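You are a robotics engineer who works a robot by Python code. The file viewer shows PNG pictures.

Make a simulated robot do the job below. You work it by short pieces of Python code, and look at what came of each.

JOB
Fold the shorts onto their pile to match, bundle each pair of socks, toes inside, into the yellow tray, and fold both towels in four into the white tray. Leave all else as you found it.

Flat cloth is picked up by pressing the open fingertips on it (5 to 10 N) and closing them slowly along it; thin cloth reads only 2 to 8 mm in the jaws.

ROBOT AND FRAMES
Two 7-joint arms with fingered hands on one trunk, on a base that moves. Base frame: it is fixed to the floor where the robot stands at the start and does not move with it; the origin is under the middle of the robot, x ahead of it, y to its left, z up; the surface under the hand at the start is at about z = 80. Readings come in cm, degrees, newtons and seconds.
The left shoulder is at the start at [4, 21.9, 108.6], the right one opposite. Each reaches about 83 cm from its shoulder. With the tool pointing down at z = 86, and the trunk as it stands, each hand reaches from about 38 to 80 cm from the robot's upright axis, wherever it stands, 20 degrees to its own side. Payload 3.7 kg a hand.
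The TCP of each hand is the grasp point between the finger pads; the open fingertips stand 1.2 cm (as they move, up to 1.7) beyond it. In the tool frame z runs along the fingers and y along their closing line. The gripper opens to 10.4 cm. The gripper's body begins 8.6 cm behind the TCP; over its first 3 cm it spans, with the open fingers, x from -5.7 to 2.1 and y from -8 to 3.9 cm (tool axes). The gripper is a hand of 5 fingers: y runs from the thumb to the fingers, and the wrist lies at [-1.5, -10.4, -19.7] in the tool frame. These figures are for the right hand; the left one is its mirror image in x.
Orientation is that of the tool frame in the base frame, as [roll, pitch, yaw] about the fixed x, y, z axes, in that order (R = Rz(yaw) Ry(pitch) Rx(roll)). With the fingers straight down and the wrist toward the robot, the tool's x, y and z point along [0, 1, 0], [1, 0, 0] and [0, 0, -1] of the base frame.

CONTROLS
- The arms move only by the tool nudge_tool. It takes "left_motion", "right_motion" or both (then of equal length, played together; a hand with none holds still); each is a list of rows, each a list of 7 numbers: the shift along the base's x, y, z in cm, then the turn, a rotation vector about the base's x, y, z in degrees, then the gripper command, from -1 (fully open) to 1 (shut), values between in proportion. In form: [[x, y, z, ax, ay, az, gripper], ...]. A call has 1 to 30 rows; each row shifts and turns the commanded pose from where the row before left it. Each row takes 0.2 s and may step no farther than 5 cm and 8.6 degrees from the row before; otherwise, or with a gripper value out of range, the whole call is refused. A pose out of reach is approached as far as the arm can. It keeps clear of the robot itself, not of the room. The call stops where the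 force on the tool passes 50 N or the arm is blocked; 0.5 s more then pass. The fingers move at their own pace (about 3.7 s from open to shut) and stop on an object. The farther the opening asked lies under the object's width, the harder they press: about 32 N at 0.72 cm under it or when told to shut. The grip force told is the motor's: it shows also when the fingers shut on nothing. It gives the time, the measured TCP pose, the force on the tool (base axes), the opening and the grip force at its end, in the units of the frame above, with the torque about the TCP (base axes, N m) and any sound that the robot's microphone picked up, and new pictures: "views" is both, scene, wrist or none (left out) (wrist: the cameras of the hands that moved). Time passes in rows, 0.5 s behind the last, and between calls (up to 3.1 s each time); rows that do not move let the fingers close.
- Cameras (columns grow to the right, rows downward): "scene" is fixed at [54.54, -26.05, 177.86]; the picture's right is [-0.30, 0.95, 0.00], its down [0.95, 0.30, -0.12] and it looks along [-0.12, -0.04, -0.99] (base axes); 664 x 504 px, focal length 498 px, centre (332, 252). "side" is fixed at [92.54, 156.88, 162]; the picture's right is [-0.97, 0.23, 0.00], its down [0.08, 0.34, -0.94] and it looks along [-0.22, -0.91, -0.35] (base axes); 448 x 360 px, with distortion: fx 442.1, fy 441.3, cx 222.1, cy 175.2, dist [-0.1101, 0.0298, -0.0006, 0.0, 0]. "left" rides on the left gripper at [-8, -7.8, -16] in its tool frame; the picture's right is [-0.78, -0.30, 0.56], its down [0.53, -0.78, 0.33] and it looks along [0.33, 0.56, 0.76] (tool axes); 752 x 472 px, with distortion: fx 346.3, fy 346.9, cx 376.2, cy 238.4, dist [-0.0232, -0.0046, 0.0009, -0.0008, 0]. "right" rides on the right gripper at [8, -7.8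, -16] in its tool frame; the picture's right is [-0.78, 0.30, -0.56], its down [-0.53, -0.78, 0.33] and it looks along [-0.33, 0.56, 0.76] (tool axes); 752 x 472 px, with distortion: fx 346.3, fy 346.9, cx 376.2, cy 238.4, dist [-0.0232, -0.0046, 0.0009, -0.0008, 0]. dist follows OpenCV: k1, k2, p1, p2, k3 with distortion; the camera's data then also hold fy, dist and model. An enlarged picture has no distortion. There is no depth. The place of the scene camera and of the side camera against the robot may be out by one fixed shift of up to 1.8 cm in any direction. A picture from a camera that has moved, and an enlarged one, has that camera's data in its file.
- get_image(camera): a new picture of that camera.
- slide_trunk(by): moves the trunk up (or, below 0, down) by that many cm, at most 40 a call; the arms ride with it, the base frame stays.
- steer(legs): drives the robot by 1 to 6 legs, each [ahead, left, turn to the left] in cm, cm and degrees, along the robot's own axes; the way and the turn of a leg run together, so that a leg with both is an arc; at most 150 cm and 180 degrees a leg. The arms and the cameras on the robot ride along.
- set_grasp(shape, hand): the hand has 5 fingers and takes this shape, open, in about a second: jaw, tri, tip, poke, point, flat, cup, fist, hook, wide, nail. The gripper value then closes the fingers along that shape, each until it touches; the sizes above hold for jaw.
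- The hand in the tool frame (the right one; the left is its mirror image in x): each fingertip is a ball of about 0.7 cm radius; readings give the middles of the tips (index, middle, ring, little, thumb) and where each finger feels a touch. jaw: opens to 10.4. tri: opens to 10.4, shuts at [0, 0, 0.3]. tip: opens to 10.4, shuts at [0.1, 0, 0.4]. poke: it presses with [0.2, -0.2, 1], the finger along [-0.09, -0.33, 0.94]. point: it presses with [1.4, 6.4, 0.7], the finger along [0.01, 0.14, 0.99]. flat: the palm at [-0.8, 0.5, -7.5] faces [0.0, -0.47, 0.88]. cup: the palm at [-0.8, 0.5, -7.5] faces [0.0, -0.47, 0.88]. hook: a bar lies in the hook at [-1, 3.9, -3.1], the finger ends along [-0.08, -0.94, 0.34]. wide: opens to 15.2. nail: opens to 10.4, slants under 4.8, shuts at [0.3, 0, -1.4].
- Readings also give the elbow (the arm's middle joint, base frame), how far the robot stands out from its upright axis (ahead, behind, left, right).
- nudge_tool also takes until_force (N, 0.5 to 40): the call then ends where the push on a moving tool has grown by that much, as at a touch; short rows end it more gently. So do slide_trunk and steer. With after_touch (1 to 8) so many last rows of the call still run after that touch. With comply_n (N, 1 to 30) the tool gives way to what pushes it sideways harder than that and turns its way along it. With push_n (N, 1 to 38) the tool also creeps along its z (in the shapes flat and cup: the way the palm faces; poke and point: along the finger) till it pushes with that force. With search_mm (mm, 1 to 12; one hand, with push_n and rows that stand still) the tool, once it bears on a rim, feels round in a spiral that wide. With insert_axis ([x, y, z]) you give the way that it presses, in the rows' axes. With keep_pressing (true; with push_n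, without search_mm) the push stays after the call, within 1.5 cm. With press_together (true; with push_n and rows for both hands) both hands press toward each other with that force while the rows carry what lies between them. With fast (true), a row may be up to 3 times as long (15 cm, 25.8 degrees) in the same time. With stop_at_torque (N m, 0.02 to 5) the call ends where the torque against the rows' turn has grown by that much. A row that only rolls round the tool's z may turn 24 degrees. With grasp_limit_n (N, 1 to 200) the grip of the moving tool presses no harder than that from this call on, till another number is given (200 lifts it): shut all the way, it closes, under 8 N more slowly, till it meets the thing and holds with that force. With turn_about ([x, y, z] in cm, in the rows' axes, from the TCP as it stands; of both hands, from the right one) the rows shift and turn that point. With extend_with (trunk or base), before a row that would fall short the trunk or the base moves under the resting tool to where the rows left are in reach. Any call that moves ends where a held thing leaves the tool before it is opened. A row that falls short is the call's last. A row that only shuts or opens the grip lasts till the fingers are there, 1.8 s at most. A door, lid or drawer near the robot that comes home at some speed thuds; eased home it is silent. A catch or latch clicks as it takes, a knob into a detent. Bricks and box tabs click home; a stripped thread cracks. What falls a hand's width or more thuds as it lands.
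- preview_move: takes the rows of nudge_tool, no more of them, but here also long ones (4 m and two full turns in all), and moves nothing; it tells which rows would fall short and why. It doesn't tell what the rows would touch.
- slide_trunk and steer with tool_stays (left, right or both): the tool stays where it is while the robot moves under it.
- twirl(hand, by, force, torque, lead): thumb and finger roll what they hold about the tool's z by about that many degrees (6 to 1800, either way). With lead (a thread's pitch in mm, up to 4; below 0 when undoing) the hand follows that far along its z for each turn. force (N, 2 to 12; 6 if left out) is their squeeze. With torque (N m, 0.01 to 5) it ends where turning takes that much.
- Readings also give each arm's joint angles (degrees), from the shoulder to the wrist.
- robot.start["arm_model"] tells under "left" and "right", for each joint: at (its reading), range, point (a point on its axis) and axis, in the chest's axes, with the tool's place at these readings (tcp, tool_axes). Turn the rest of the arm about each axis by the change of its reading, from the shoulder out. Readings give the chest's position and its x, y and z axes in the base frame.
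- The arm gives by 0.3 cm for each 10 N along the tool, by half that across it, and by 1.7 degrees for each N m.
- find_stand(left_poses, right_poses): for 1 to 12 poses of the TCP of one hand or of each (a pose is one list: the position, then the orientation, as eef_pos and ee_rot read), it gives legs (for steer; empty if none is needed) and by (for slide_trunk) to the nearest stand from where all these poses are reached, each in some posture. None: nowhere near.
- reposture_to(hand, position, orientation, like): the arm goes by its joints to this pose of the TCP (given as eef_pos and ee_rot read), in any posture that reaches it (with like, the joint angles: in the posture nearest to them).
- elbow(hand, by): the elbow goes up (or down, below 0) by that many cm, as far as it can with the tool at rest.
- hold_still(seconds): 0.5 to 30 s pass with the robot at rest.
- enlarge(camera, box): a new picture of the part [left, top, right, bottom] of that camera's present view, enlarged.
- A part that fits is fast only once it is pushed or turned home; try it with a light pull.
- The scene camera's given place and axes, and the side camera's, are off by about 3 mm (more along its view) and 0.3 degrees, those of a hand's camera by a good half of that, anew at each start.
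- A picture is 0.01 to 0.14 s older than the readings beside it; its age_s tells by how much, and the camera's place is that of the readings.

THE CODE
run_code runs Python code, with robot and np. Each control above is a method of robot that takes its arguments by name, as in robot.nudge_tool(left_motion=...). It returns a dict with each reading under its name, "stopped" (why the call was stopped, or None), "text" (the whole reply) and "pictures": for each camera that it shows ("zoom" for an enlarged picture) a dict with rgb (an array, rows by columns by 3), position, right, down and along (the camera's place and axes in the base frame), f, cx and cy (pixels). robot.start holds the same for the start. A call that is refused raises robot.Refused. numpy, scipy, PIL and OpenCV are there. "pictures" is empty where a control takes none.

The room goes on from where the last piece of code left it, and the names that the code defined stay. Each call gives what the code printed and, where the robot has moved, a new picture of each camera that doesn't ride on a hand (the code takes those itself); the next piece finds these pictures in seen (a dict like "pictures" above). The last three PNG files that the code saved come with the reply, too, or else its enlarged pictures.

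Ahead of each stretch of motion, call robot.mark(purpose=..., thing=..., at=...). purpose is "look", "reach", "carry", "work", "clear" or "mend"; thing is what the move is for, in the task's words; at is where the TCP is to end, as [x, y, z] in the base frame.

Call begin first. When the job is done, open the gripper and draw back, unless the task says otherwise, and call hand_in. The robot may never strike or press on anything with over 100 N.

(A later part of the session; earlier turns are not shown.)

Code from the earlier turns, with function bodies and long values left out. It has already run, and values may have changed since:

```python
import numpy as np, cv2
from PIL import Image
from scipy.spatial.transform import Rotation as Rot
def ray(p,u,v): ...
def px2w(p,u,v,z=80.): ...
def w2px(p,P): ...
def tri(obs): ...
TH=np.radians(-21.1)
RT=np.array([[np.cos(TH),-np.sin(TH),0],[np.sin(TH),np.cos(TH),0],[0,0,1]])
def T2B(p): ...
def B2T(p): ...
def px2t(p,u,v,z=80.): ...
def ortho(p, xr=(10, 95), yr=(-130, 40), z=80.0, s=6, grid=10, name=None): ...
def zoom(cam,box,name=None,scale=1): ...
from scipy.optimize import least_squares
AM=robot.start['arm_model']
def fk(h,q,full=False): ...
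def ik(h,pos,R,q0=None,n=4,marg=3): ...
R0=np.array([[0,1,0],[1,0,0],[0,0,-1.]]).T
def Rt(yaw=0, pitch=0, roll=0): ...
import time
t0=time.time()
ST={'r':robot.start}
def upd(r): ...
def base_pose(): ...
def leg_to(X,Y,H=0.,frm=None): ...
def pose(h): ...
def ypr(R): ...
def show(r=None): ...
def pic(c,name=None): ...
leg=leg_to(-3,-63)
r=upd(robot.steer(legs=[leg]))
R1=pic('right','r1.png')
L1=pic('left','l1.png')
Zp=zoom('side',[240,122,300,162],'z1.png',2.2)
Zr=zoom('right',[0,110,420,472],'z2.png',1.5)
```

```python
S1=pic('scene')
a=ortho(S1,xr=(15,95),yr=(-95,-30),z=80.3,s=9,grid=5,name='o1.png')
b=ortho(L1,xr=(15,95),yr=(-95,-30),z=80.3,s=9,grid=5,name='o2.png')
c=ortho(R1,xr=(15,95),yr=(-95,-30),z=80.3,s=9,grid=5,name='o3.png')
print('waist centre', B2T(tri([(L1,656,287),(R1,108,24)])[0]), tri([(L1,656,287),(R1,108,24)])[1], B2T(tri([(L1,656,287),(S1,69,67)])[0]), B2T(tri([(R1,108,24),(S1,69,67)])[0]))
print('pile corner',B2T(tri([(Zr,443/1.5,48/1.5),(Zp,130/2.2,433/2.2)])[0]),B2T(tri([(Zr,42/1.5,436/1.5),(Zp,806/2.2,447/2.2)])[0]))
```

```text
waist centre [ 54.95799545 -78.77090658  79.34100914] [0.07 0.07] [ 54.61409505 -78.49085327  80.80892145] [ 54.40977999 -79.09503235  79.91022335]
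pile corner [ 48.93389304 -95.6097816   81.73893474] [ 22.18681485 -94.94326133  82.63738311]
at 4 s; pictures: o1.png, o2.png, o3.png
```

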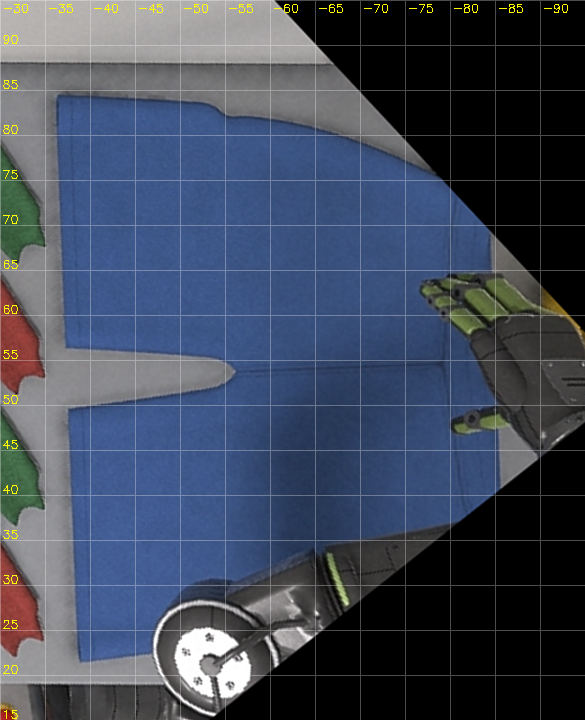

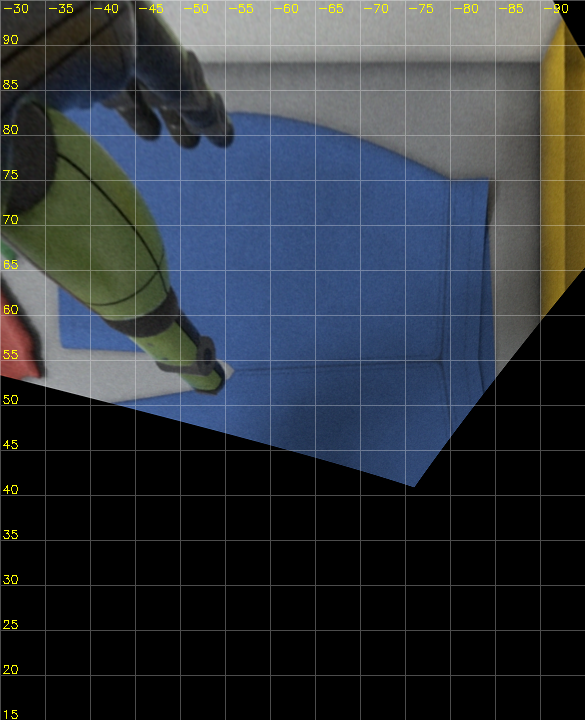

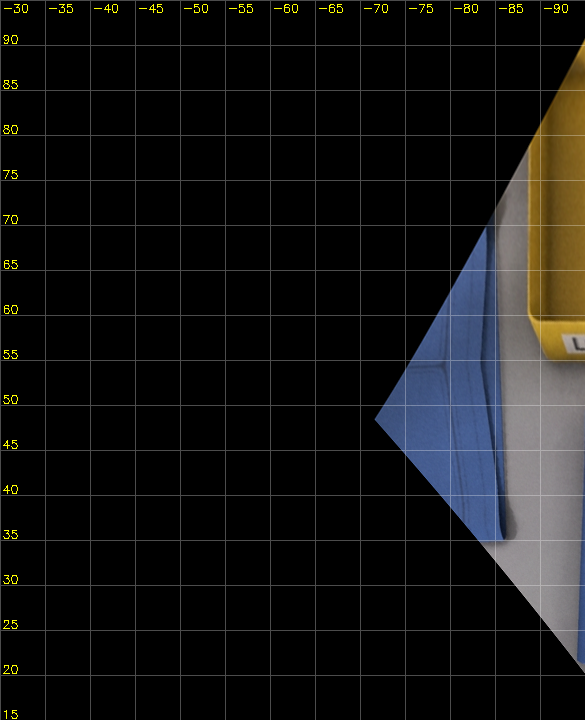

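```python
from scipy.interpolate import PchipInterpolator
GR={'left':10.4,'right':10.4}   # last commanded opening
def g_of(o): return float(np.clip(1-o/5.2,-1,1))
def K(x,y,z,yaw=None,pitch=None,roll=None,o=None): return [x,y,z,yaw,pitch,roll,o]
def cur(h):
    p,R=pose(h); return np.r_[p,ypr(R),GR[h]]
def fill(h,keys):
    out=[cur(h)]
    for k in keys:
        out.append(np.array([out[-1][i] if k[i] is None else k[i] for i in range(7)],float))
    return np.array(out)
def to_rows(A):
    rows=[]
    for a,b in zip(A[:-1],A[1:]):
        d=T2B(b[:3]-a[:3]); rv=T2B(Rot.from_matrix(Rt(*b[3:6])@Rt(*a[3:6]).T).as_rotvec(degrees=True))
        rows.append([float(v) for v in (*d,*rv,g_of(b[6]))])
    return rows
def plan(L=None,R=None,v=4.0,w=7.0,nmin=2,ease=True):
    Ks={h:fill(h,k) for h,k in (('left',L),('right',R)) if k is not None}
    n=len(next(iter(Ks.values())))
    dur=np.zeros(n-1)
    for A in Ks.values():
        assert len(A)==n
        for i in range(n-1):
            ang=np.degrees(Rot.from_matrix(Rt(*A[i+1,3:6])@Rt(*A[i,3:6]).T).magnitude())
            dur[i]=max(dur[i],np.linalg.norm(A[i+1,:3]-A[i,:3])/v,ang/w,0.3)
    T=np.r_[0,np.cumsum(dur)]
    N=max(nmin,int(np.ceil(T[-1]))+(1 if ease else 0))
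    while True:
        wts=np.ones(N)
        if ease and N>=4: wts[0]=wts[-1]=0.5
        s=np.r_[0,np.cumsum(wts)]/wts.sum()*T[-1]
        P={h:PchipInterpolator(T,A)(s) for h,A in Ks.items()}
        rows={h:to_rows(A) for h,A in P.items()}
        if all(np.linalg.norm(r[:3])<4.95 and np.linalg.norm(r[3:6])<8.5 for rr in rows.values() for r in rr): break
        N+=1
    return P,rows
def run_rows(rows,still=0,**kw):
    rows={h:list(rr)+[[0,0,0,0,0,0,rr[-1][6]]]*still for h,rr in rows.items()}
    N=len(next(iter(rows.values())))
    for i in range(0,N,30):
        r=upd(robot.nudge_tool(**{h+'_motion':rr[i:i+30] for h,rr in rows.items()},**kw))
        for h,rr in rows.items(): GR[h]=5.2*(1-rr[min(i+29,N-1)][6])
        if r['stopped']: print('STOPPED:',r['stopped']); break
    return r
def prev(L=None,R=None,**kw):
    P,rows=plan(L,R,**kw)
    N=len(next(iter(rows.values())))
    r=robot.preview_move(**{h+'_motion':rr[:30] for h,rr in rows.items()})
    print(N,'rows:',r['text'])
def move(L=None,R=None,v=4.0,w=7.0,nmin=2,still=0,ease=True,**kw):
    P,rows=plan(L,R,v,w,nmin,ease)
    r=run_rows(rows,still,**kw)
    for h,A in P.items():
        p,Rm=pose(h); e=np.linalg.norm(p-A[-1,:3]); ea=np.degrees(Rot.from_matrix(Rm@Rt(*A[-1,3:6]).T).magnitude())
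        if e>0.6 or ea>2: print('  OFF',h,(p-A[-1,:3]).round(2),round(ea,1))
    return r
def mark(purpose,thing,at): robot.mark(purpose=purpose,thing=thing,at=[float(round(v,1)) for v in T2B(at)])
def drive(X,Y,H=0.,**kw):
    r=upd(robot.steer(legs=[leg_to(X,Y,H)],**kw))
    if r['stopped']: print('STOPPED:',r['stopped'])
    return r
mark('reach','shorts',[81.1,-43,84])
drive(8,-62); show()
Lk=[K(78,-45,91,0,0,0,4),K(81.0,-43,84.5)]; Rk=[K(67,-80,94,0,0,0,4),K(72.1,-79,84.5)]
prev(Lk,Rk)
```

```text
t 5.8 stopped None base [  8.  -61.7   0.2] chest z 108.55
  left [ 67.36 -62.56 102.68] [ 0.7 -0.1  0.2] F [-0.  -0.4  0.1] open 10.37 gf 0.0 q [86.4, 4.4, -55.3, 73.5, 41.4, -101.3, 51.5] elb [ 44. -39. 108.]
  right [  40.47 -111.41  103.86] [ 0.2 -0.5  0.5] F [-0.3  0.4 -0.3] open 10.37 gf 0.1 q [-4.7, 72.0, 56.4, 112.4, 82.7, -107.5, 7.8] elb [  13. -115.  100.]
16 rows: right hand would fall short: row 14, 15, 16 (row 14: joint 1, 2 at its end (1 is at the shoulder); short by 0.8 cm and 0.0 degrees; another posture of the arm reaches the last pose; with extend_with the robot looks for a place from which the rows are in reach)
left fingertips at the last pose, as now bent (base frame): [[65.1, -71.7, 84.4], [65.8, -70.2, 84.3], [66.5, -68.6, 84.7], [66.7, -67.1, 86.6], [54.4, -67.0, 84.5]]
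right fingertips at the last pose, as now bent (base frame): [[44.3, -101.0, 84.4], [43.8, -102.7, 84.3], [43.1, -104.2, 84.7], [42.4, -105.6, 86.6], [33.1, -97.4, 84.5]]
at 6 s; pictures: scene, side
```

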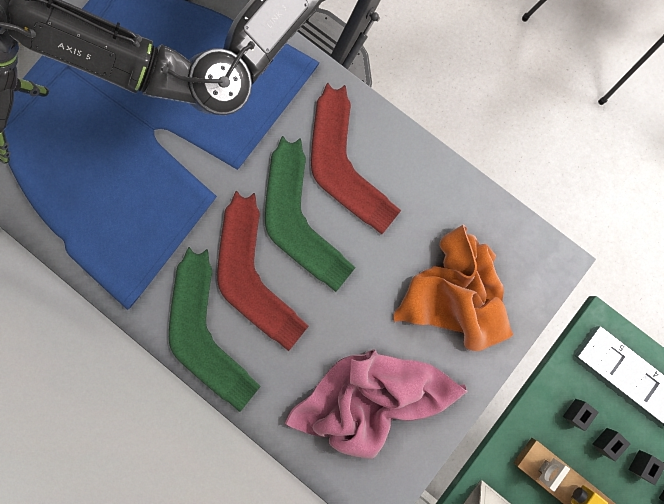

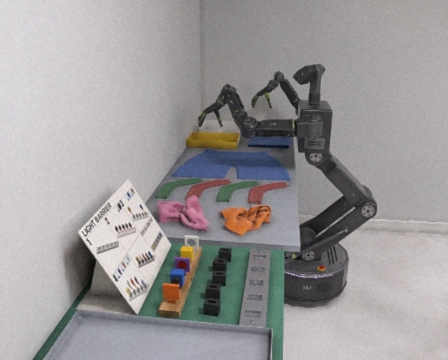

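```python
def chest():
    r=ST['r']; return B2T(r['chest position']), RT.T@np.array(r['chest axes']).T
def fkT(h,q):
    c,C=chest(); p,R,pts=fk(h,q,True); return c+C@p, C@R, [c+C@x for x in pts]
def ikT(h,pos,Rm,q0=None,n=4,ch=None):
    c,C=ch or chest(); return ik(h,C.T@(np.array(pos,float)-c),C.T@Rm,q0,n)
for h in ['left','right']:
    print(h,fkT(h,ST['r'][h+'_joint angles'])[0].round(2),pose(h)[0].round(2))
q0=np.array(ST['r']['right_joint angles'])
for like in ([60,25,-10,70,60,-90,30],[70,20,-40,70,50,-95,40],[45,30,10,80,70,-100,20]):
    e,q1=ikT('right',[68,-80,95],Rt(0),like,n=1); print(round(e,2),q1.round(0),'elbow',fkT('right',q1)[2][3].round(0))
    print([tuple(fkT('right',q0+(q1-q0)*s)[0].round(0)) for s in (.2,.4,.6,.8)])
```

```text
left [ 67.24 -62.3  102.84] [ 67.36 -62.56 102.68]
right [  40.36 -111.2   104.09] [  40.47 -111.41  103.86]
0.0 [ 63.  24. -34.  90.  34. -99.  32.] elbow [ 39. -96.  97.]
[(np.float64(45.0), np.float64(-111.0), np.float64(98.0)), (np.float64(51.0), np.float64(-106.0), np.float64(93.0)), (np.float64(58.0), np.float64(-99.0), np.float64(91.0)), (np.float64(64.0), np.float64(-89.0), np.float64(91.0))]
0.0 [ 68.  30. -44.  90.  42. -95.  38.] elbow [ 39. -98.  99.]
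[(np.float64(45.0), np.float64(-110.0), np.float64(98.0)), (np.float64(52.0), np.float64(-105.0), np.float64(94.0)), (np.float64(58.0), np.float64(-97.0), np.float64(92.0)), (np.float64(64.0), np.float64(-88.0), np.float64(92.0))]
0.0 [  60.   20.  -28.   90.   28. -102.   27.] elbow [ 39. -94.  95.]
[(np.float64(45.0), np.float64(-111.0), np.float64(98.0)), (np.float64(51.0), np.float64(-107.0), np.float64(92.0)), (np.float64(57.0), np.float64(-100.0), np.float64(90.0)), (np.float64(64.0), np.float64(-90.0), np.float64(91.0))]
at 6 s; pictures: none, as the robot has not moved
```

```python
Lk=[K(71,-54,100,0,0,0,8),K(78,-45,92,0,0,0,4),K(81.0,-43,84.5)]
for mid in ([44,-86,98],[48,-84,95],[40,-82,96]):
    Rk=[K(*mid,0,0,0,8),K(66,-79,91,0,0,0,4),K(72.1,-79,84.5)]
    prev(Lk,Rk)
```

```text
17 rows: right hand would fall short: row 16, 17 (row 16: joint 1, 2 at its end (1 is at the shoulder); short by 4.0 cm and 0.0 degrees; another posture of the arm reaches the last pose; with extend_with the robot looks for a place from which the rows are in reach)
left fingertips at the last pose, as now bent (base frame): [[65.1, -71.8, 84.4], [65.8, -70.2, 84.3], [66.5, -68.7, 84.7], [66.8, -67.2, 86.6], [54.4, -67.0, 84.5]]
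right fingertips at the last pose, as now bent (base frame): [[44.3, -101.0, 84.4], [43.7, -102.6, 84.3], [43.1, -104.2, 84.7], [42.4, -105.6, 86.6], [33.1, -97.4, 84.4]]
17 rows: right hand would fall short: row 15, 16, 17 (row 15: joint 1, 2 at its end (1 is at the shoulder); short by 0.4 cm and 0.0 degrees; another posture of the arm reaches the last pose; with extend_with the robot looks for a place from which the rows are in reach)
left fingertips at the last pose, as now bent (base frame): [[65.1, -71.8, 84.4], [65.8, -70.2, 84.3], [66.5, -68.7, 84.7], [66.8, -67.2, 86.6], [54.4, -67.0, 84.5]]
right fingertips at the last pose, as now bent (base frame): [[44.3, -101.1, 84.4], [43.8, -102.7, 84.3], [43.2, -104.3, 84.7], [42.4, -105.6, 86.6], [33.2, -97.4, 84.5]]
20 rows: right hand would fall short: row 5, 6, 7, 8, 9 (row 5: joint 4 at its end (1 is at the shoulder); short by 0.6 cm and 0.0 degrees; another posture of the arm reaches the last pose; with extend_with the robot looks for a place from which the rows are in reach)
left fingertips at the last pose, as now bent (base frame): [[65.1, -71.8, 84.4], [65.8, -70.2, 84.3], [66.5, -68.7, 84.7], [66.8, -67.2, 86.6], [54.4, -67.0, 84.5]]
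right fingertips at the last pose, as now bent (base frame): [[44.3, -101.0, 84.4], [43.7, -102.7, 84.3], [43.1, -104.2, 84.7], [42.4, -105.6, 86.6], [33.1, -97.4, 84.5]]
at 6 s; pictures: scene, side
```

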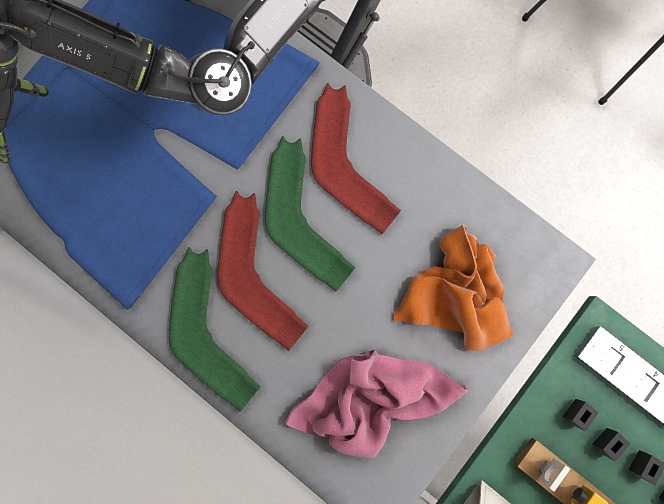

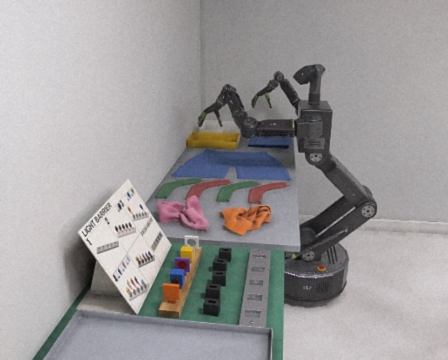

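```python
def repost(h,pos,ypr_,like):
    e=Rot.from_matrix(RT@Rt(*ypr_)).as_euler('xyz',degrees=True)
    return upd(robot.reposture_to(hand=h,position=[float(v) for v in T2B(pos)],orientation=[float(v) for v in e],like=[float(v) for v in like]))
e,q1=ikT('right',[67,-80,101],Rt(0),[72,24,-45,85,42,-100,40],n=1); print(e,q1.round(0))
print([tuple(fkT('right',q0+(q1-q0)*s)[0].round(0).tolist()) for s in (.2,.4,.6,.8)])
mark('reach','shorts',[72.1,-79,84.5])
r=repost('right',[67,-80,101],(0,0,0),q1); show()
Lk=[K(78,-46,93,0,0,0,4),K(81.0,-43,84.5)]; Rk=[K(71,-79,93,0,0,0,4),K(72.1,-79,84.5)]
prev(Lk,Rk)
```

```text
6.134483452618441e-06 [  75.   28.  -42.   90.   45. -102.   37.]
[(45.0, -110.0, 99.0), (51.0, -105.0, 95.0), (58.0, -97.0, 95.0), (63.0, -88.0, 97.0)]
t 10.2 stopped None base [  8.  -61.6   0.2] chest z 108.53
  left [ 67.23 -62.59 102.78] [ 0.6 -0.   0.2] F [ 0.  -0.1  0. ] open 10.37 gf 0.0 q [86.5, 4.2, -55.4, 73.8, 41.4, -101.5, 51.7] elb [ 44. -39. 108.]
  right [ 66.97 -80.02 100.97] [-0.  -0.   0.2] F [-0.2  0.2 -0.1] open 10.37 gf 0.0 q [80.3, 32.8, -51.3, 90.3, 51.9, -96.9, 41.8] elb [  39. -100.  105.]
9 rows: every row is in reach
left fingertips at the last pose, as now bent (base frame): [[65.2, -71.8, 84.3], [65.9, -70.2, 84.2], [66.6, -68.7, 84.6], [66.9, -67.2, 86.5], [54.5, -67.0, 84.4]]
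right fingertips at the last pose, as now bent (base frame): [[44.5, -101.2, 84.2], [44.0, -102.8, 84.1], [43.4, -104.4, 84.5], [42.6, -105.7, 86.4], [33.4, -97.5, 84.3]]
at 10 s; pictures: scene, side
```

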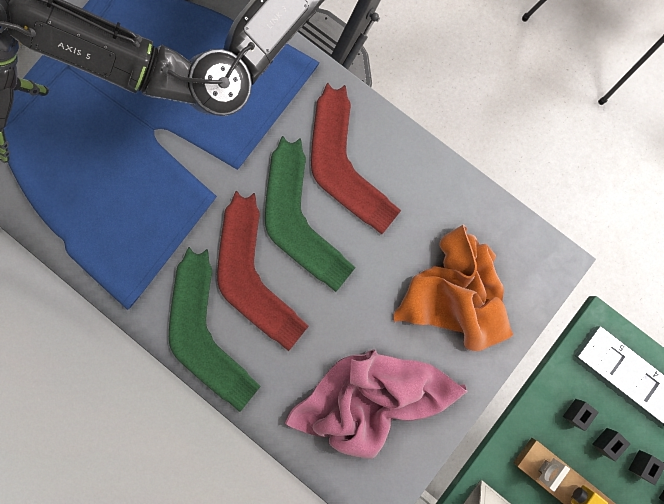

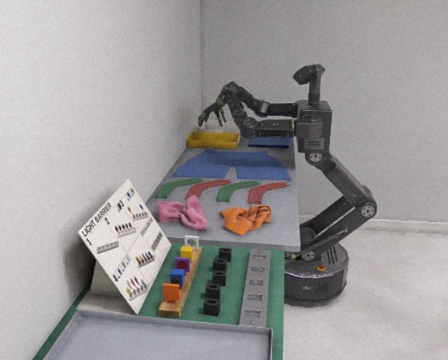

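```python
GR['left']=GR['right']=4
Lk=[K(77,-47,93,0,0,0,4),K(81.0,-43,84.0)]; Rk=[K(71,-79,93,0,0,0,4),K(72.1,-79,84.0)]
r=move(Lk,Rk,v=2.6); show(); print(r['left_fingertips'],r['right_fingertips'])
L2=pic('left','l1.png'); R2=pic('right','r1.png')
zoom('side',[175,120,255,184],'z1.png',2);
```

```text
t 14.1 stopped None base [  8.  -61.6   0.2] chest z 108.5
  left [ 80.94 -42.84  84.03] [-0.  -0.2 -0. ] F [-0.2  0.   0. ] open 4.06 gf 0.0 q [74.5, 15.3, -55.8, 41.5, 44.5, -62.5, 21.8] elb [ 42. -33. 101.]
  right [ 72.13 -79.    83.98] [0.2 0.1 0.1] F [-0.2  0.2  0. ] open 4.08 gf 0.1 q [65.7, 29.3, -58.1, 79.0, 41.0, -75.0, 40.9] elb [ 39. -98.  98.]
[[-0.67, 2.66, 0.35], [1.1, 2.57, 0.29], [2.73, 2.84, -0.02], [4.19, 3.0, -1.31], [0.02, -2.74, 0.27]] [[0.54, 2.66, 0.39], [-1.06, 2.67, 0.33], [-2.76, 2.84, -0.07], [-4.25, 2.94, -1.18], [-0.11, -2.79, 0.24]]
at 14 s; pictures: scene, side, l1.png, r1.png, z1.png
```

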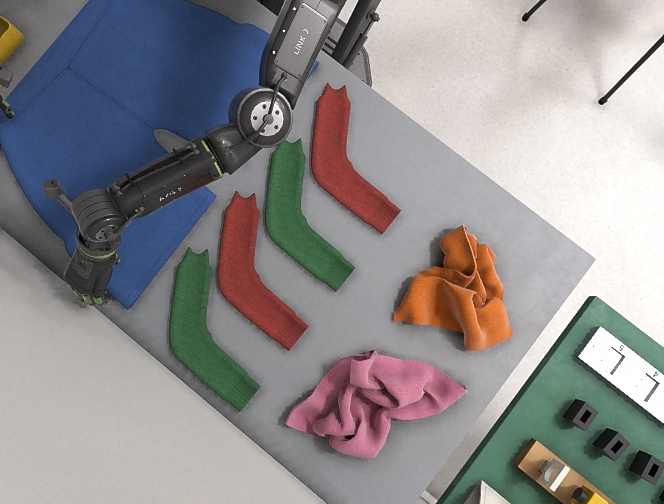

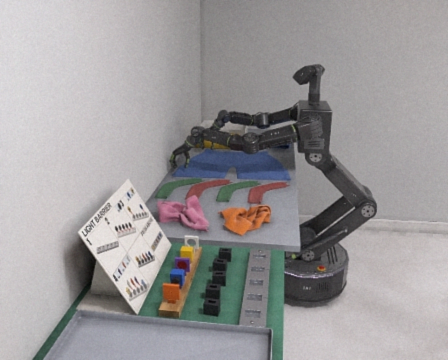

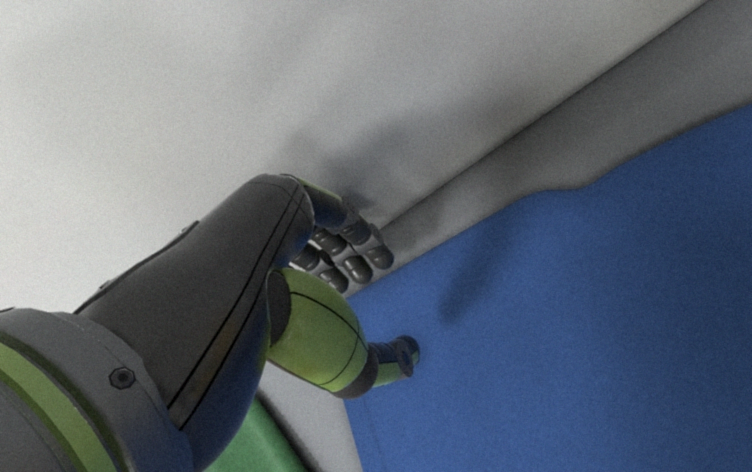

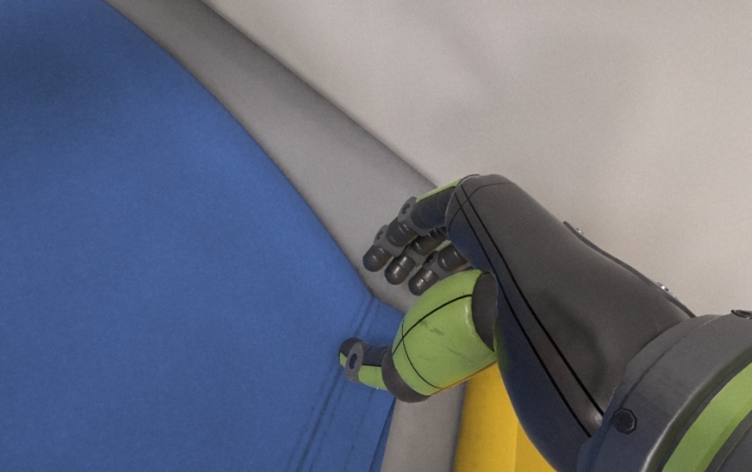

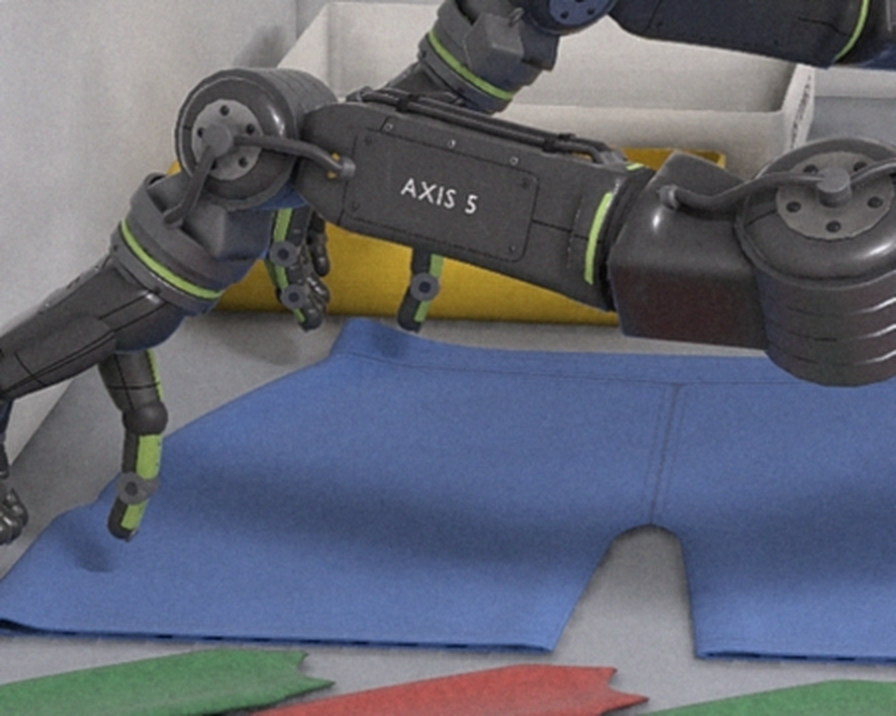

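```python
def tips(h):
    p,R=pose(h); return np.array([p+R@np.array(t) for t in ST['r'][h+'_fingertips']])
def omap(p,cx,cy,half=12,z=80.3,s=None,hands=(),pts=(),name=None,grid=None):
    s=s or 360/half
    xr=(cx-half,cx+half); yr=(cy-half,cy+half)
    ortho(p,xr=xr,yr=yr,z=z,s=s,grid=grid or (2 if half<=12 else 5),name='_t.png')
    im=np.array(Image.open('_t.png'))
    for h in hands:
        for t in tips(h): cv2.circle(im,(int((yr[1]-t[1])*s),int((xr[1]-t[0])*s)),int(.7*s),(255,0,255),1)
    for t in pts: cv2.drawMarker(im,(int((yr[1]-t[1])*s),int((xr[1]-t[0])*s)),(0,255,255),cv2.MARKER_CROSS,12,1)
    import os; os.remove('_t.png')
    if name: Image.fromarray(im).save(name)
    return im
a=omap(L2,80,-44,10,hands=['left']); b=omap(R2,73,-79,10,hands=['right'])
Image.fromarray(np.hstack([a,b])).save('o1.png')
print(w2px(L2,T2B(tips('left'))).round(0),w2px(R2,T2B(tips('right'))).round(0))
```

```text
[[381. 259.]
 [358. 275.]
 [334. 283.]
 [303. 288.]
 [402. 351.]] [[371. 261.]
 [392. 274.]
 [417. 284.]
 [447. 290.]
 [350. 353.]]
at 14 s; pictures: o1.png
```

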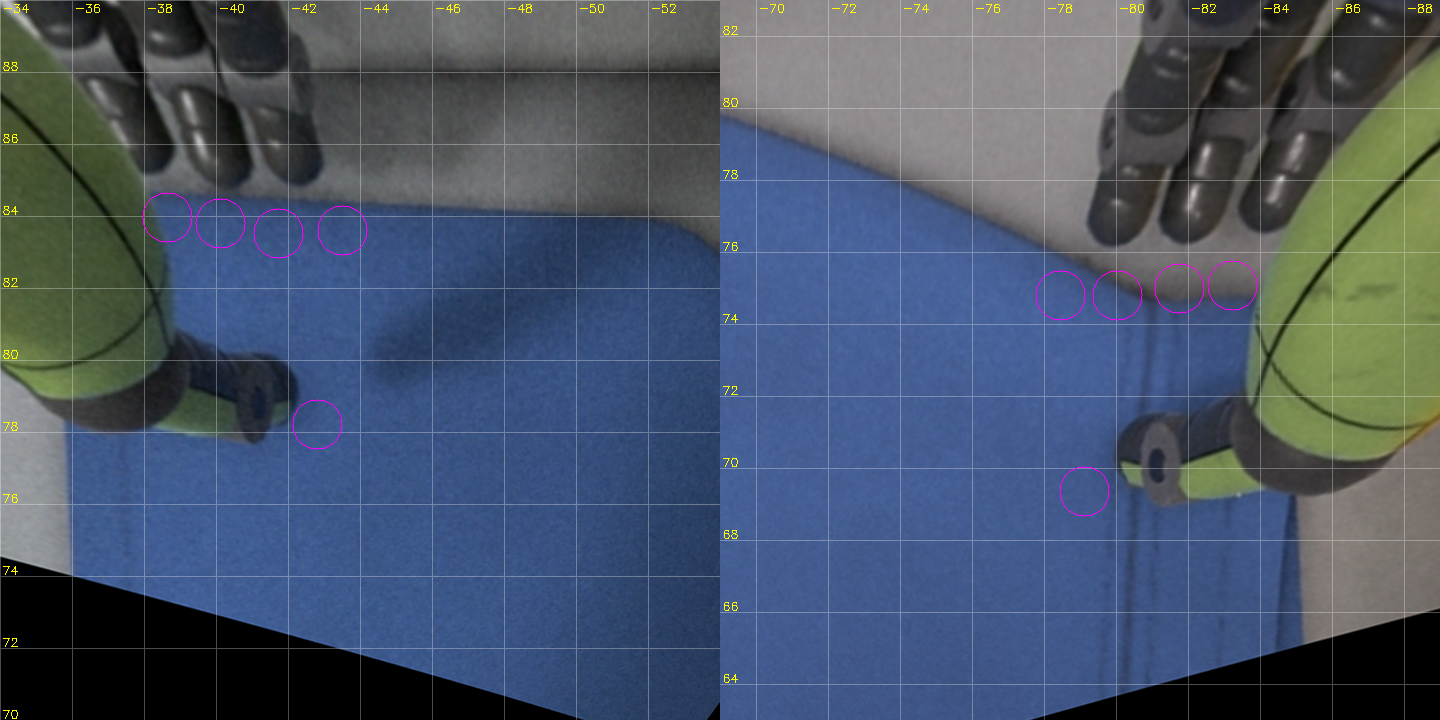

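```python
def press(hands,n=8,F=7,**kw):
    return run_rows({h:[[0,0,0,0,0,0,g_of(GR[h])]]*n for h in hands},push_n=F,**kw)
def close_rows(h,bias,step=0.4,tail=3):
    # bias +1: thumb rests, -1: fingers rest, 0: both move
    p,Rm=pose(h); y=Rm[:,1].copy(); y[2]=0; y/=np.linalg.norm(y)
    o=GR[h]; rows=[]
    while o>1e-6:
        o2=max(0,o-step); d=(max(o,0.6)-max(o2,0.6))/2*bias
        rows.append([*[float(v) for v in T2B(-y*d)],0,0,0,g_of(o2)]); o=o2
    return rows+[[0,0,0,0,0,0,1.0]]*tail
def pinch(bias,F=7,step=0.4,pre=0,**kw):
    rows={h:[[0,0,0,0,0,0,g_of(GR[h])]]*pre+close_rows(h,b,step) for h,b in bias.items()}
    N=max(len(v) for v in rows.values())
    rows={h:v+[[0,0,0,0,0,0,1.0]]*(N-len(v)) for h,v in rows.items()}
    return run_rows(rows,push_n=F,**kw)
mark('reach','shorts',[81,-43,81.3])
r=move([K(81,-43,82.4)],[K(71.9,-79,82.4)],nmin=2)
r=press(['left','right'],6); show(); print(r['text'])
```

```text
t 16.6 stopped None base [  8.  -61.7   0.2] chest z 108.51
  left [ 80.91 -43.01  81.49] [-0.1  0.1  0.1] F [-0.8  1.3  7.9] open 4.06 gf 0.0 q [72.5, 14.1, -55.8, 38.9, 43.5, -59.0, 21.3] elb [ 42. -34. 100.]
  right [ 71.92 -79.    81.26] [-0.2 -0.1 -0.1] F [ 0.  -0.9  6.7] open 4.13 gf 0.1 q [63.1, 28.8, -58.7, 77.7, 38.9, -72.5, 41.7] elb [ 38. -98.  96.]
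t: 16.6
left_eef_pos: [60.0, -69.25, 81.49]
left_ee_rot: [179.9, -0.1, 68.8]
left_contact_force: [-0.3, 1.5, 7.9]
left_mean force: [-0.04, 0.22, 2.99]
left_torque: [0.02, -0.01, 0.01]
left_opening: 4.06
left_gripper_force: 0.0
left_shape: jaw
left_fingertips: [[-0.67, 2.66, 0.35], [1.12, 2.53, 0.43], [2.73, 2.84, -0.02], [4.19, 3.0, -1.31], [0.02, -2.74, 0.27]]
left_joint angles: [72.5, 14.1, -55.8, 38.9, 43.5, -59.0, 21.3]
left_elbow: [27.0, -46.79, 100.3]
right_eef_pos: [38.66, -99.59, 81.26]
right_ee_rot: [-179.9, 0.1, 68.7]
right_contact_force: [-0.3, -0.8, 6.7]
right_mean force: [-0.1, -0.17, 2.23]
right_torque: [0.03, 0.13, 0.04]
right_opening: 4.13
right_gripper_force: 0.1
right_shape: jaw
right_fingertips: [[0.54, 2.66, 0.39], [-1.06, 2.67, 0.33], [-2.76, 2.84, -0.07], [-4.25, 2.94, -1.18], [-0.11, -2.79, 0.24]]
right_joint angles: [63.1, 28.8, -58.7, 77.7, 38.9, -72.5, 41.7]
right_elbow: [0.4, -104.82, 96.5]
left joints allow a turn about the tool's z of: [20.0, -40.0]
right joints allow a turn about the tool's z of: [90.0, -80.0]
trunk travel left (down, up): [-32.3, 14.8]
robot x, y, heading: [-14.7, -60.41, -20.9]
stands out: [79.0, 39.0, 36.0, 44.0]
chest position: [-14.76, -60.79, 108.51]
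chest axes: [[0.9338, -0.3578, -0.001], [0.3578, 0.9338, 0.0002], [0.0009, -0.0006, 1.0]]
at 17 s; pictures: scene, side
```

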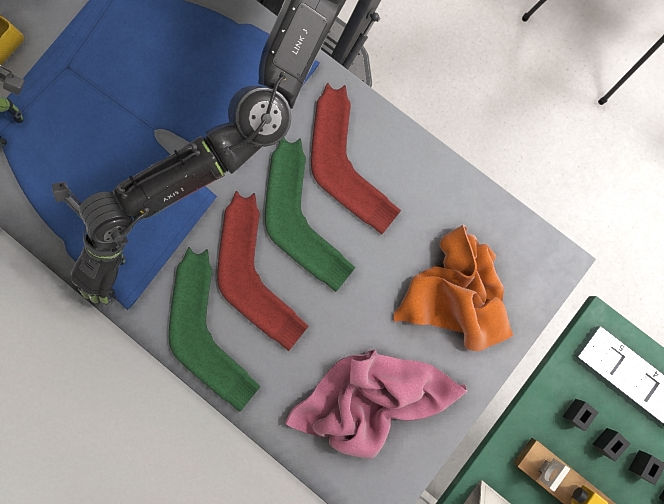

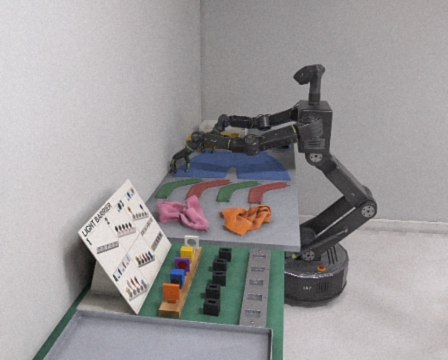

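```python
r=pinch({'left':1,'right':1}); show(); print(r['left_fingertips'],r['right_fingertips']); print([k for k in r if 'touch' in k or 'feel' in k])
def handzoom(name='h.png',hands=('left','right')):
    ims=[]
    for h in hands:
        box=[270,200,500,400] if h=='left' else [252,200,482,400]
        im=zoom(h,box)['rgb']; ims.append(im)
    Image.fromarray(np.hstack(ims)).save(name)
handzoom()
zoom('side',[165,130,235,186],'z1.png',2);
```

```text
t 19.7 stopped None base [  8.  -61.7   0.2] chest z 108.5
  left [ 79.3  -43.33  81.46] [-0.2  0.4 -0.3] F [ 0.5 -2.2  8.1] open 0.27 gf 31.9 q [69.6, 18.1, -55.8, 49.1, 42.1, -62.1, 26.0] elb [ 41. -32.  99.]
  right [ 70.31 -79.08  81.28] [-0.1  0.6 -0.1] F [ 1.2 -0.7  8.1] open 0.54 gf 32.2 q [61.4, 31.1, -58.4, 83.4, 37.7, -73.8, 44.1] elb [ 37. -99.  96.]
[[-0.58, 0.89, 0.37], [1.03, 0.54, 0.27], [2.71, 0.33, 0.14], [4.27, 0.65, -1.27], [-0.08, -0.05, -0.13]] [[0.82, 1.3, 0.46], [-1.29, 1.08, 0.32], [-2.75, 0.66, 0.1], [-4.33, 0.75, -1.2], [0.12, 0.29, -0.22]]
[]
at 20 s; pictures: scene, side, h.png, z1.png
```

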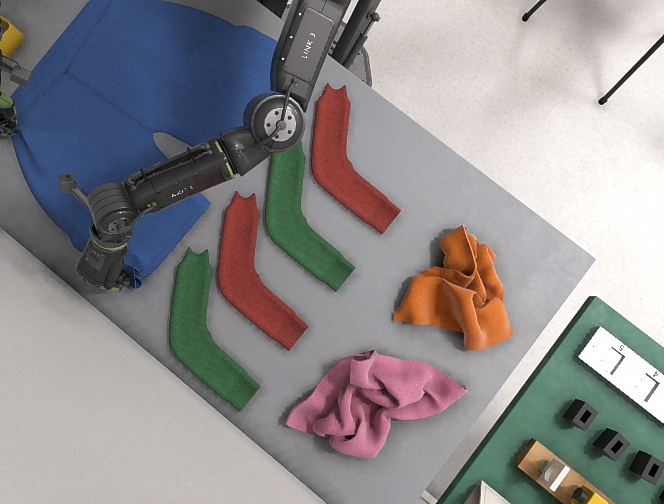

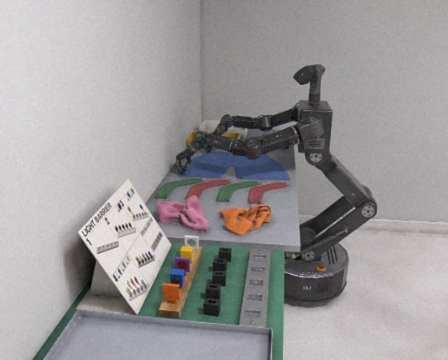

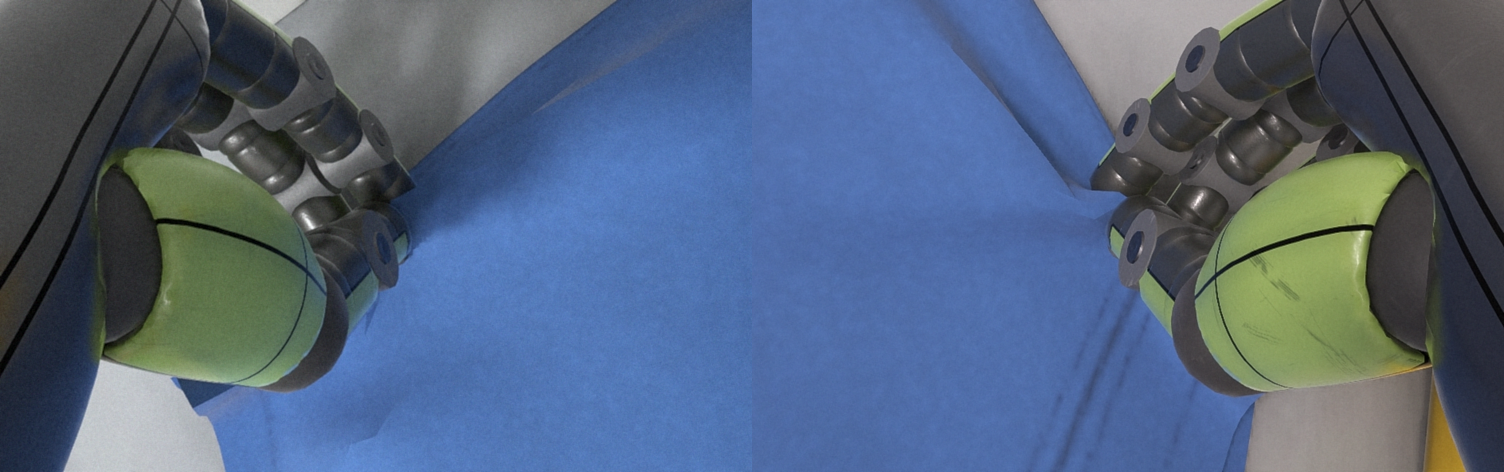

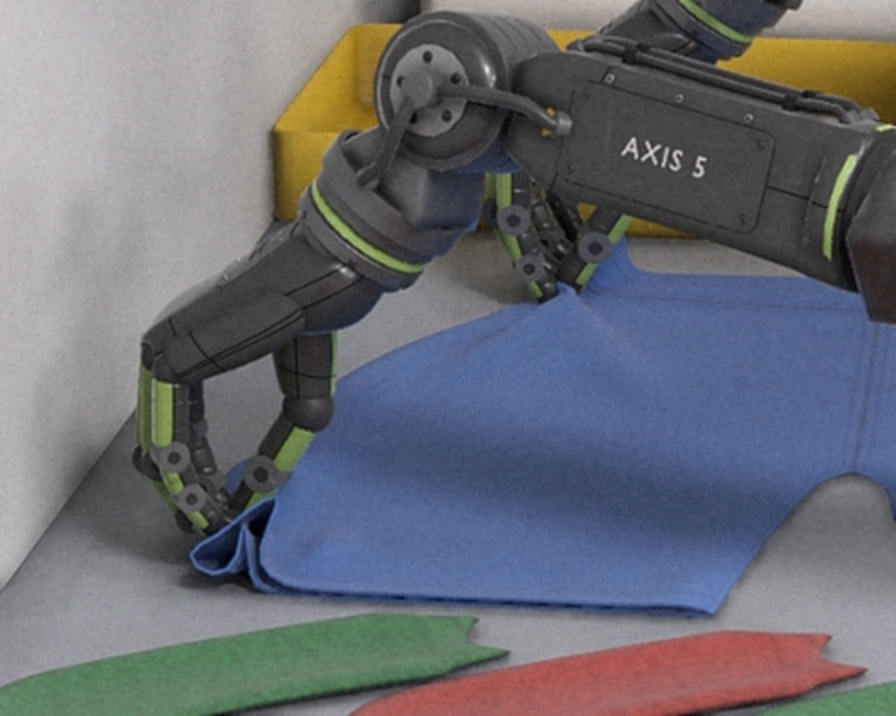

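```python
S2=pic('scene')
omap(S2,53,-58,36,name='o1.png',s=11);
```

```text
at 20 s; pictures: o1.png
```

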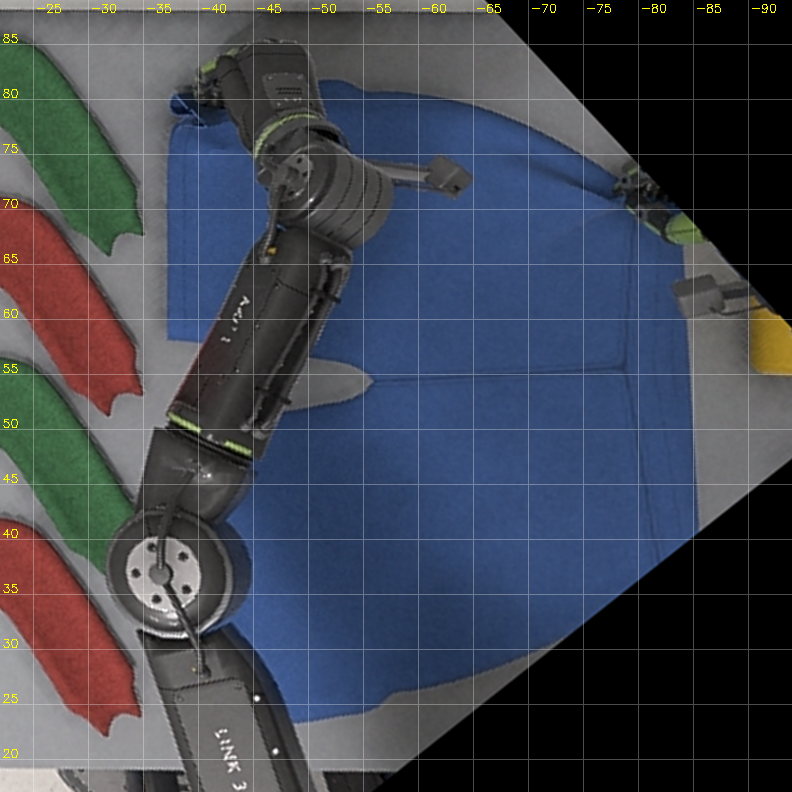

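```python
for Xr in (-8,-12):
    ch=(np.array([Xr,-62,108.5]),np.eye(3))
    for pt in (20,35):
        e,q=ikT('left',[28,-46,83.3],Rt(0,pt),[20,30,-30,110,30,-90,30],ch=ch); print(Xr,pt,round(e,2),q.round(0),(ch[0]+fk('left',q,True)[2][3]).round(0))
mark('work','shorts',[62,-44.5,100.5])
Lk=[K(78.3,-43.4,85),K(72.5,-43.8,94,0,5,0),K(62,-44.3,101,0,12,0)]
Rk=[K(69.8,-79.1,83.5),K(67.5,-79.3,87.5,0,5,0),K(63.7,-79.5,91,0,12,0)]
r=move(Lk,Rk,v=2.5); show()
zoom('side',[165,105,305,195],'z1.png',2);
```

```text
-8 20 4.71 [  82.   43. -112.  141.   14.  -96.  106.] [ 20. -19. 104.]
-8 35 3.7 [  53.   47. -111.  141.  -39. -103.  100.] [ 14. -18.  94.]
-12 20 1.56 [ 39.  49. -64. 141.   4. -91.  73.] [  7. -17.  92.]
-12 35 1.49 [  55.   52. -100.  141.  -26.  -92.   96.] [  9. -16.  96.]
  OFF left [-0.09  0.27 -0.58] 0.6
t 22.6 stopped None base [  8.  -61.6   0.2] chest z 108.61
  left [ 61.91 -44.03 100.42] [ 0.3 11.5  0.2] F [ 0.1 -0.9 -0.2] open 0.02 gf 32.4 q [71.4, 40.1, -47.5, 113.6, 43.5, -97.2, 51.2] elb [ 36. -21. 102.]
  right [ 63.58 -79.42  90.51] [-0.1 11.2 -0.1] F [-0.1  0.9 -0.1] open 0.51 gf 31.9 q [60.6, 41.7, -53.6, 112.2, 33.9, -85.0, 54.3] elb [  34. -104.   98.]
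at 23 s; pictures: scene, side, z1.png
```

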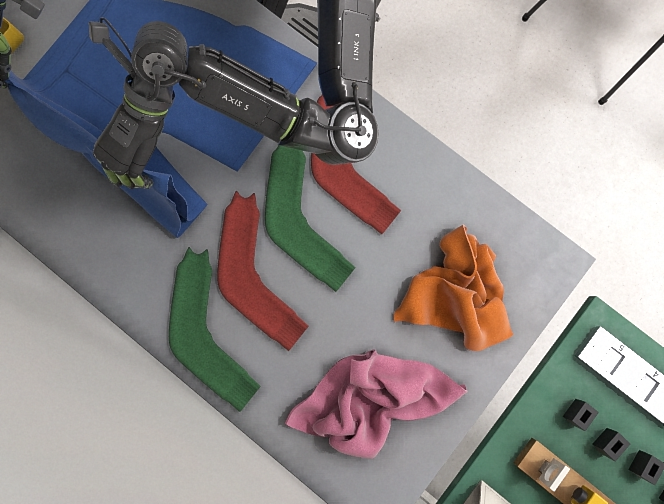

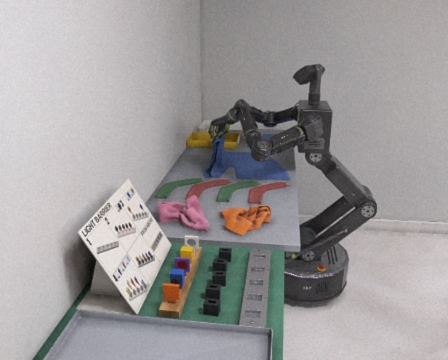

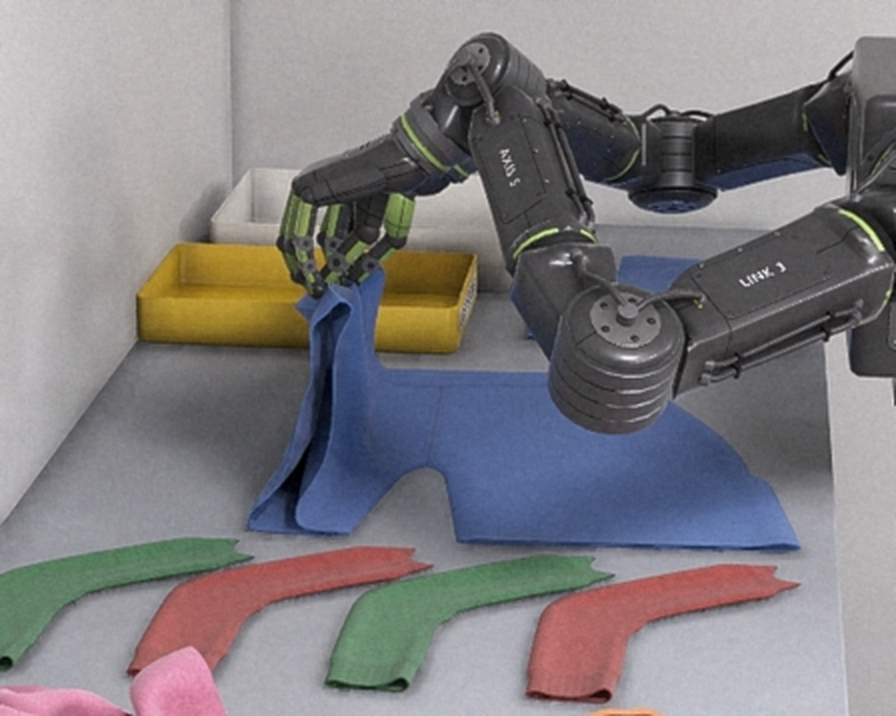

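```python
mark('work','shorts',[45,-45,100.5])
drive(0,-62,0,tool_stays='both'); 
drive(-17,-63,0); show()
zoom('side',[175,105,315,195],'z1.png',2);
Lk=[K(37,-45.6,95,0,22,0),K(31,-46,88,0,32,0)]
Rk=[K(44,-80.7,88.3,0,22,0),K(42.2,-80.8,85.7,0,32,0)]
prev(Lk+[K(27.5,-46.2,83.3,0,38,0)],Rk+[K(40.5,-80.8,83.3,0,38,0)])
```

```text
t 27.8 stopped None base [-16.6 -63.1   0. ] chest z 108.59
  left [ 45.05 -44.77 100.42] [-0.2 11.4  0.3] F [-0.  -0.5 -0.6] open 0.02 gf 31.4 q [75.2, 34.3, -50.3, 94.2, 41.7, -87.5, 42.4] elb [ 14. -25. 103.]
  right [ 46.67 -80.2   90.43] [ 0.1 11.4 -0. ] F [-0.4  1.  -0.1] open 0.5 gf 31.6 q [66.2, 33.8, -55.8, 91.7, 34.6, -75.6, 46.4] elb [  12. -101.   99.]
8 rows: every row is in reach
left fingertips at the last pose, as now bent (base frame): [[9.7, -53.9, 83.6], [10.0, -52.2, 83.4], [10.2, -50.6, 83.4], [10.0, -48.9, 84.5], [9.1, -53.2, 83.4]]
right fingertips at the last pose, as now bent (base frame): [[10.2, -89.7, 83.7], [9.1, -91.5, 83.7], [8.1, -92.8, 83.5], [6.9, -93.9, 84.7], [8.8, -89.9, 83.6]]
at 28 s; pictures: scene, side, z1.png
```

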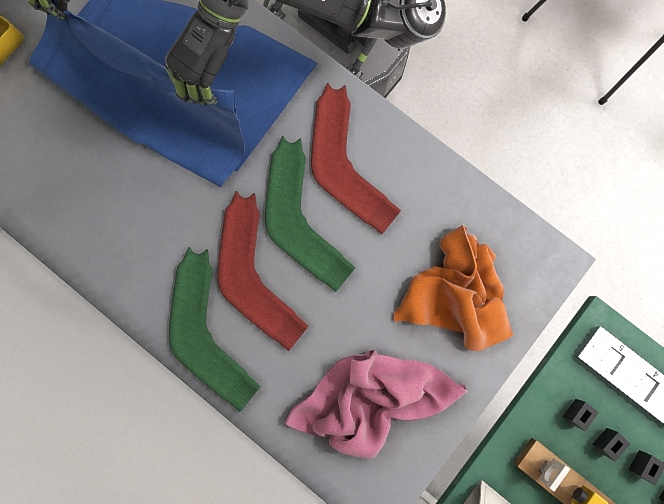

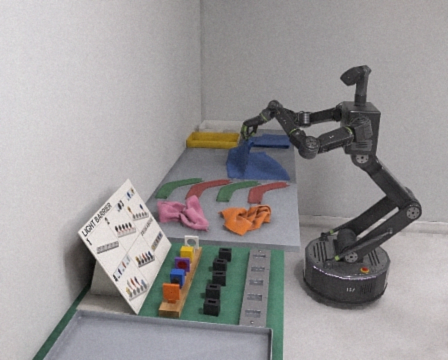

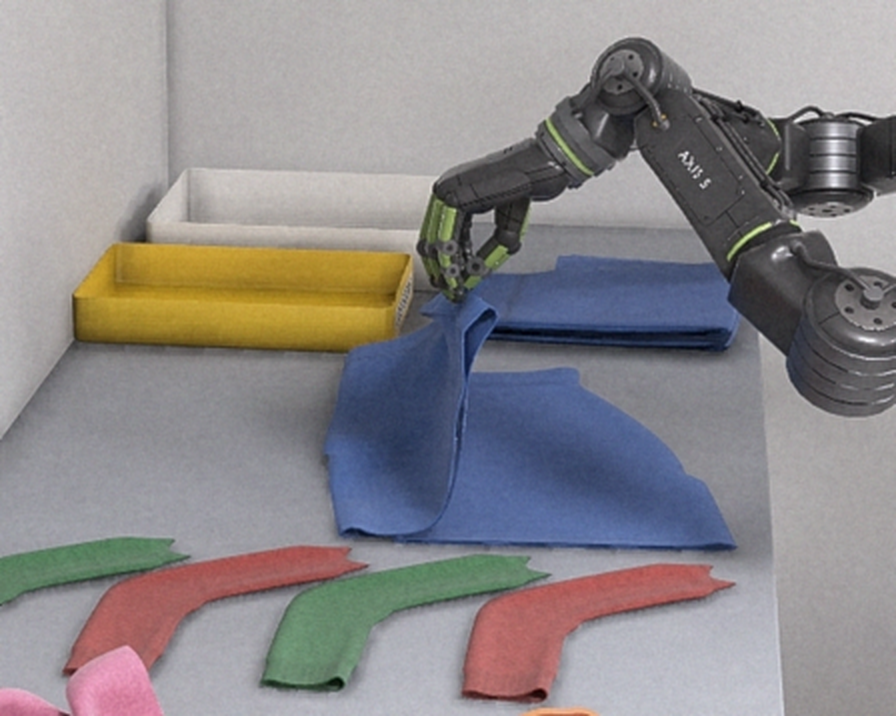

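```python
mark('work','shorts',[28,-46,83.5])
r=move(Lk+[K(28.8,-46.1,85,0,36,0)],Rk+[K(41.2,-80.8,84.5,0,36,0)],v=2.5); show()
S2=pic('scene'); omap(S2,42,-60,28,name='o1.png',s=14,z=80.8,hands=['left','right'])
zoom('side',[215,120,315,195],'z1.png',2); 
a=pic('left')['rgb']; b=pic('right')['rgb']; Image.fromarray(np.hstack([a,b])).save('h.png')
```

```text
t 30.9 stopped None base [-16.6 -63.1   0. ] chest z 108.54
  left [ 28.79 -46.11  84.96] [ 0.  36.  -0.4] F [ 0.1 -0.6 -0.1] open 0.0 gf 32.3 q [33.2, 52.9, -63.0, 137.9, -17.5, -77.3, 77.6] elb [ -1. -17.  92.]
  right [ 41.11 -80.73  84.49] [-0.1 35.9  0.2] F [-0.5  1.  -0.1] open 0.18 gf 31.9 q [41.2, 43.8, -56.8, 113.3, -7.7, -61.4, 70.3] elb [   4. -106.   91.]
at 31 s; pictures: scene, side, o1.png, z1.png, h.png
```

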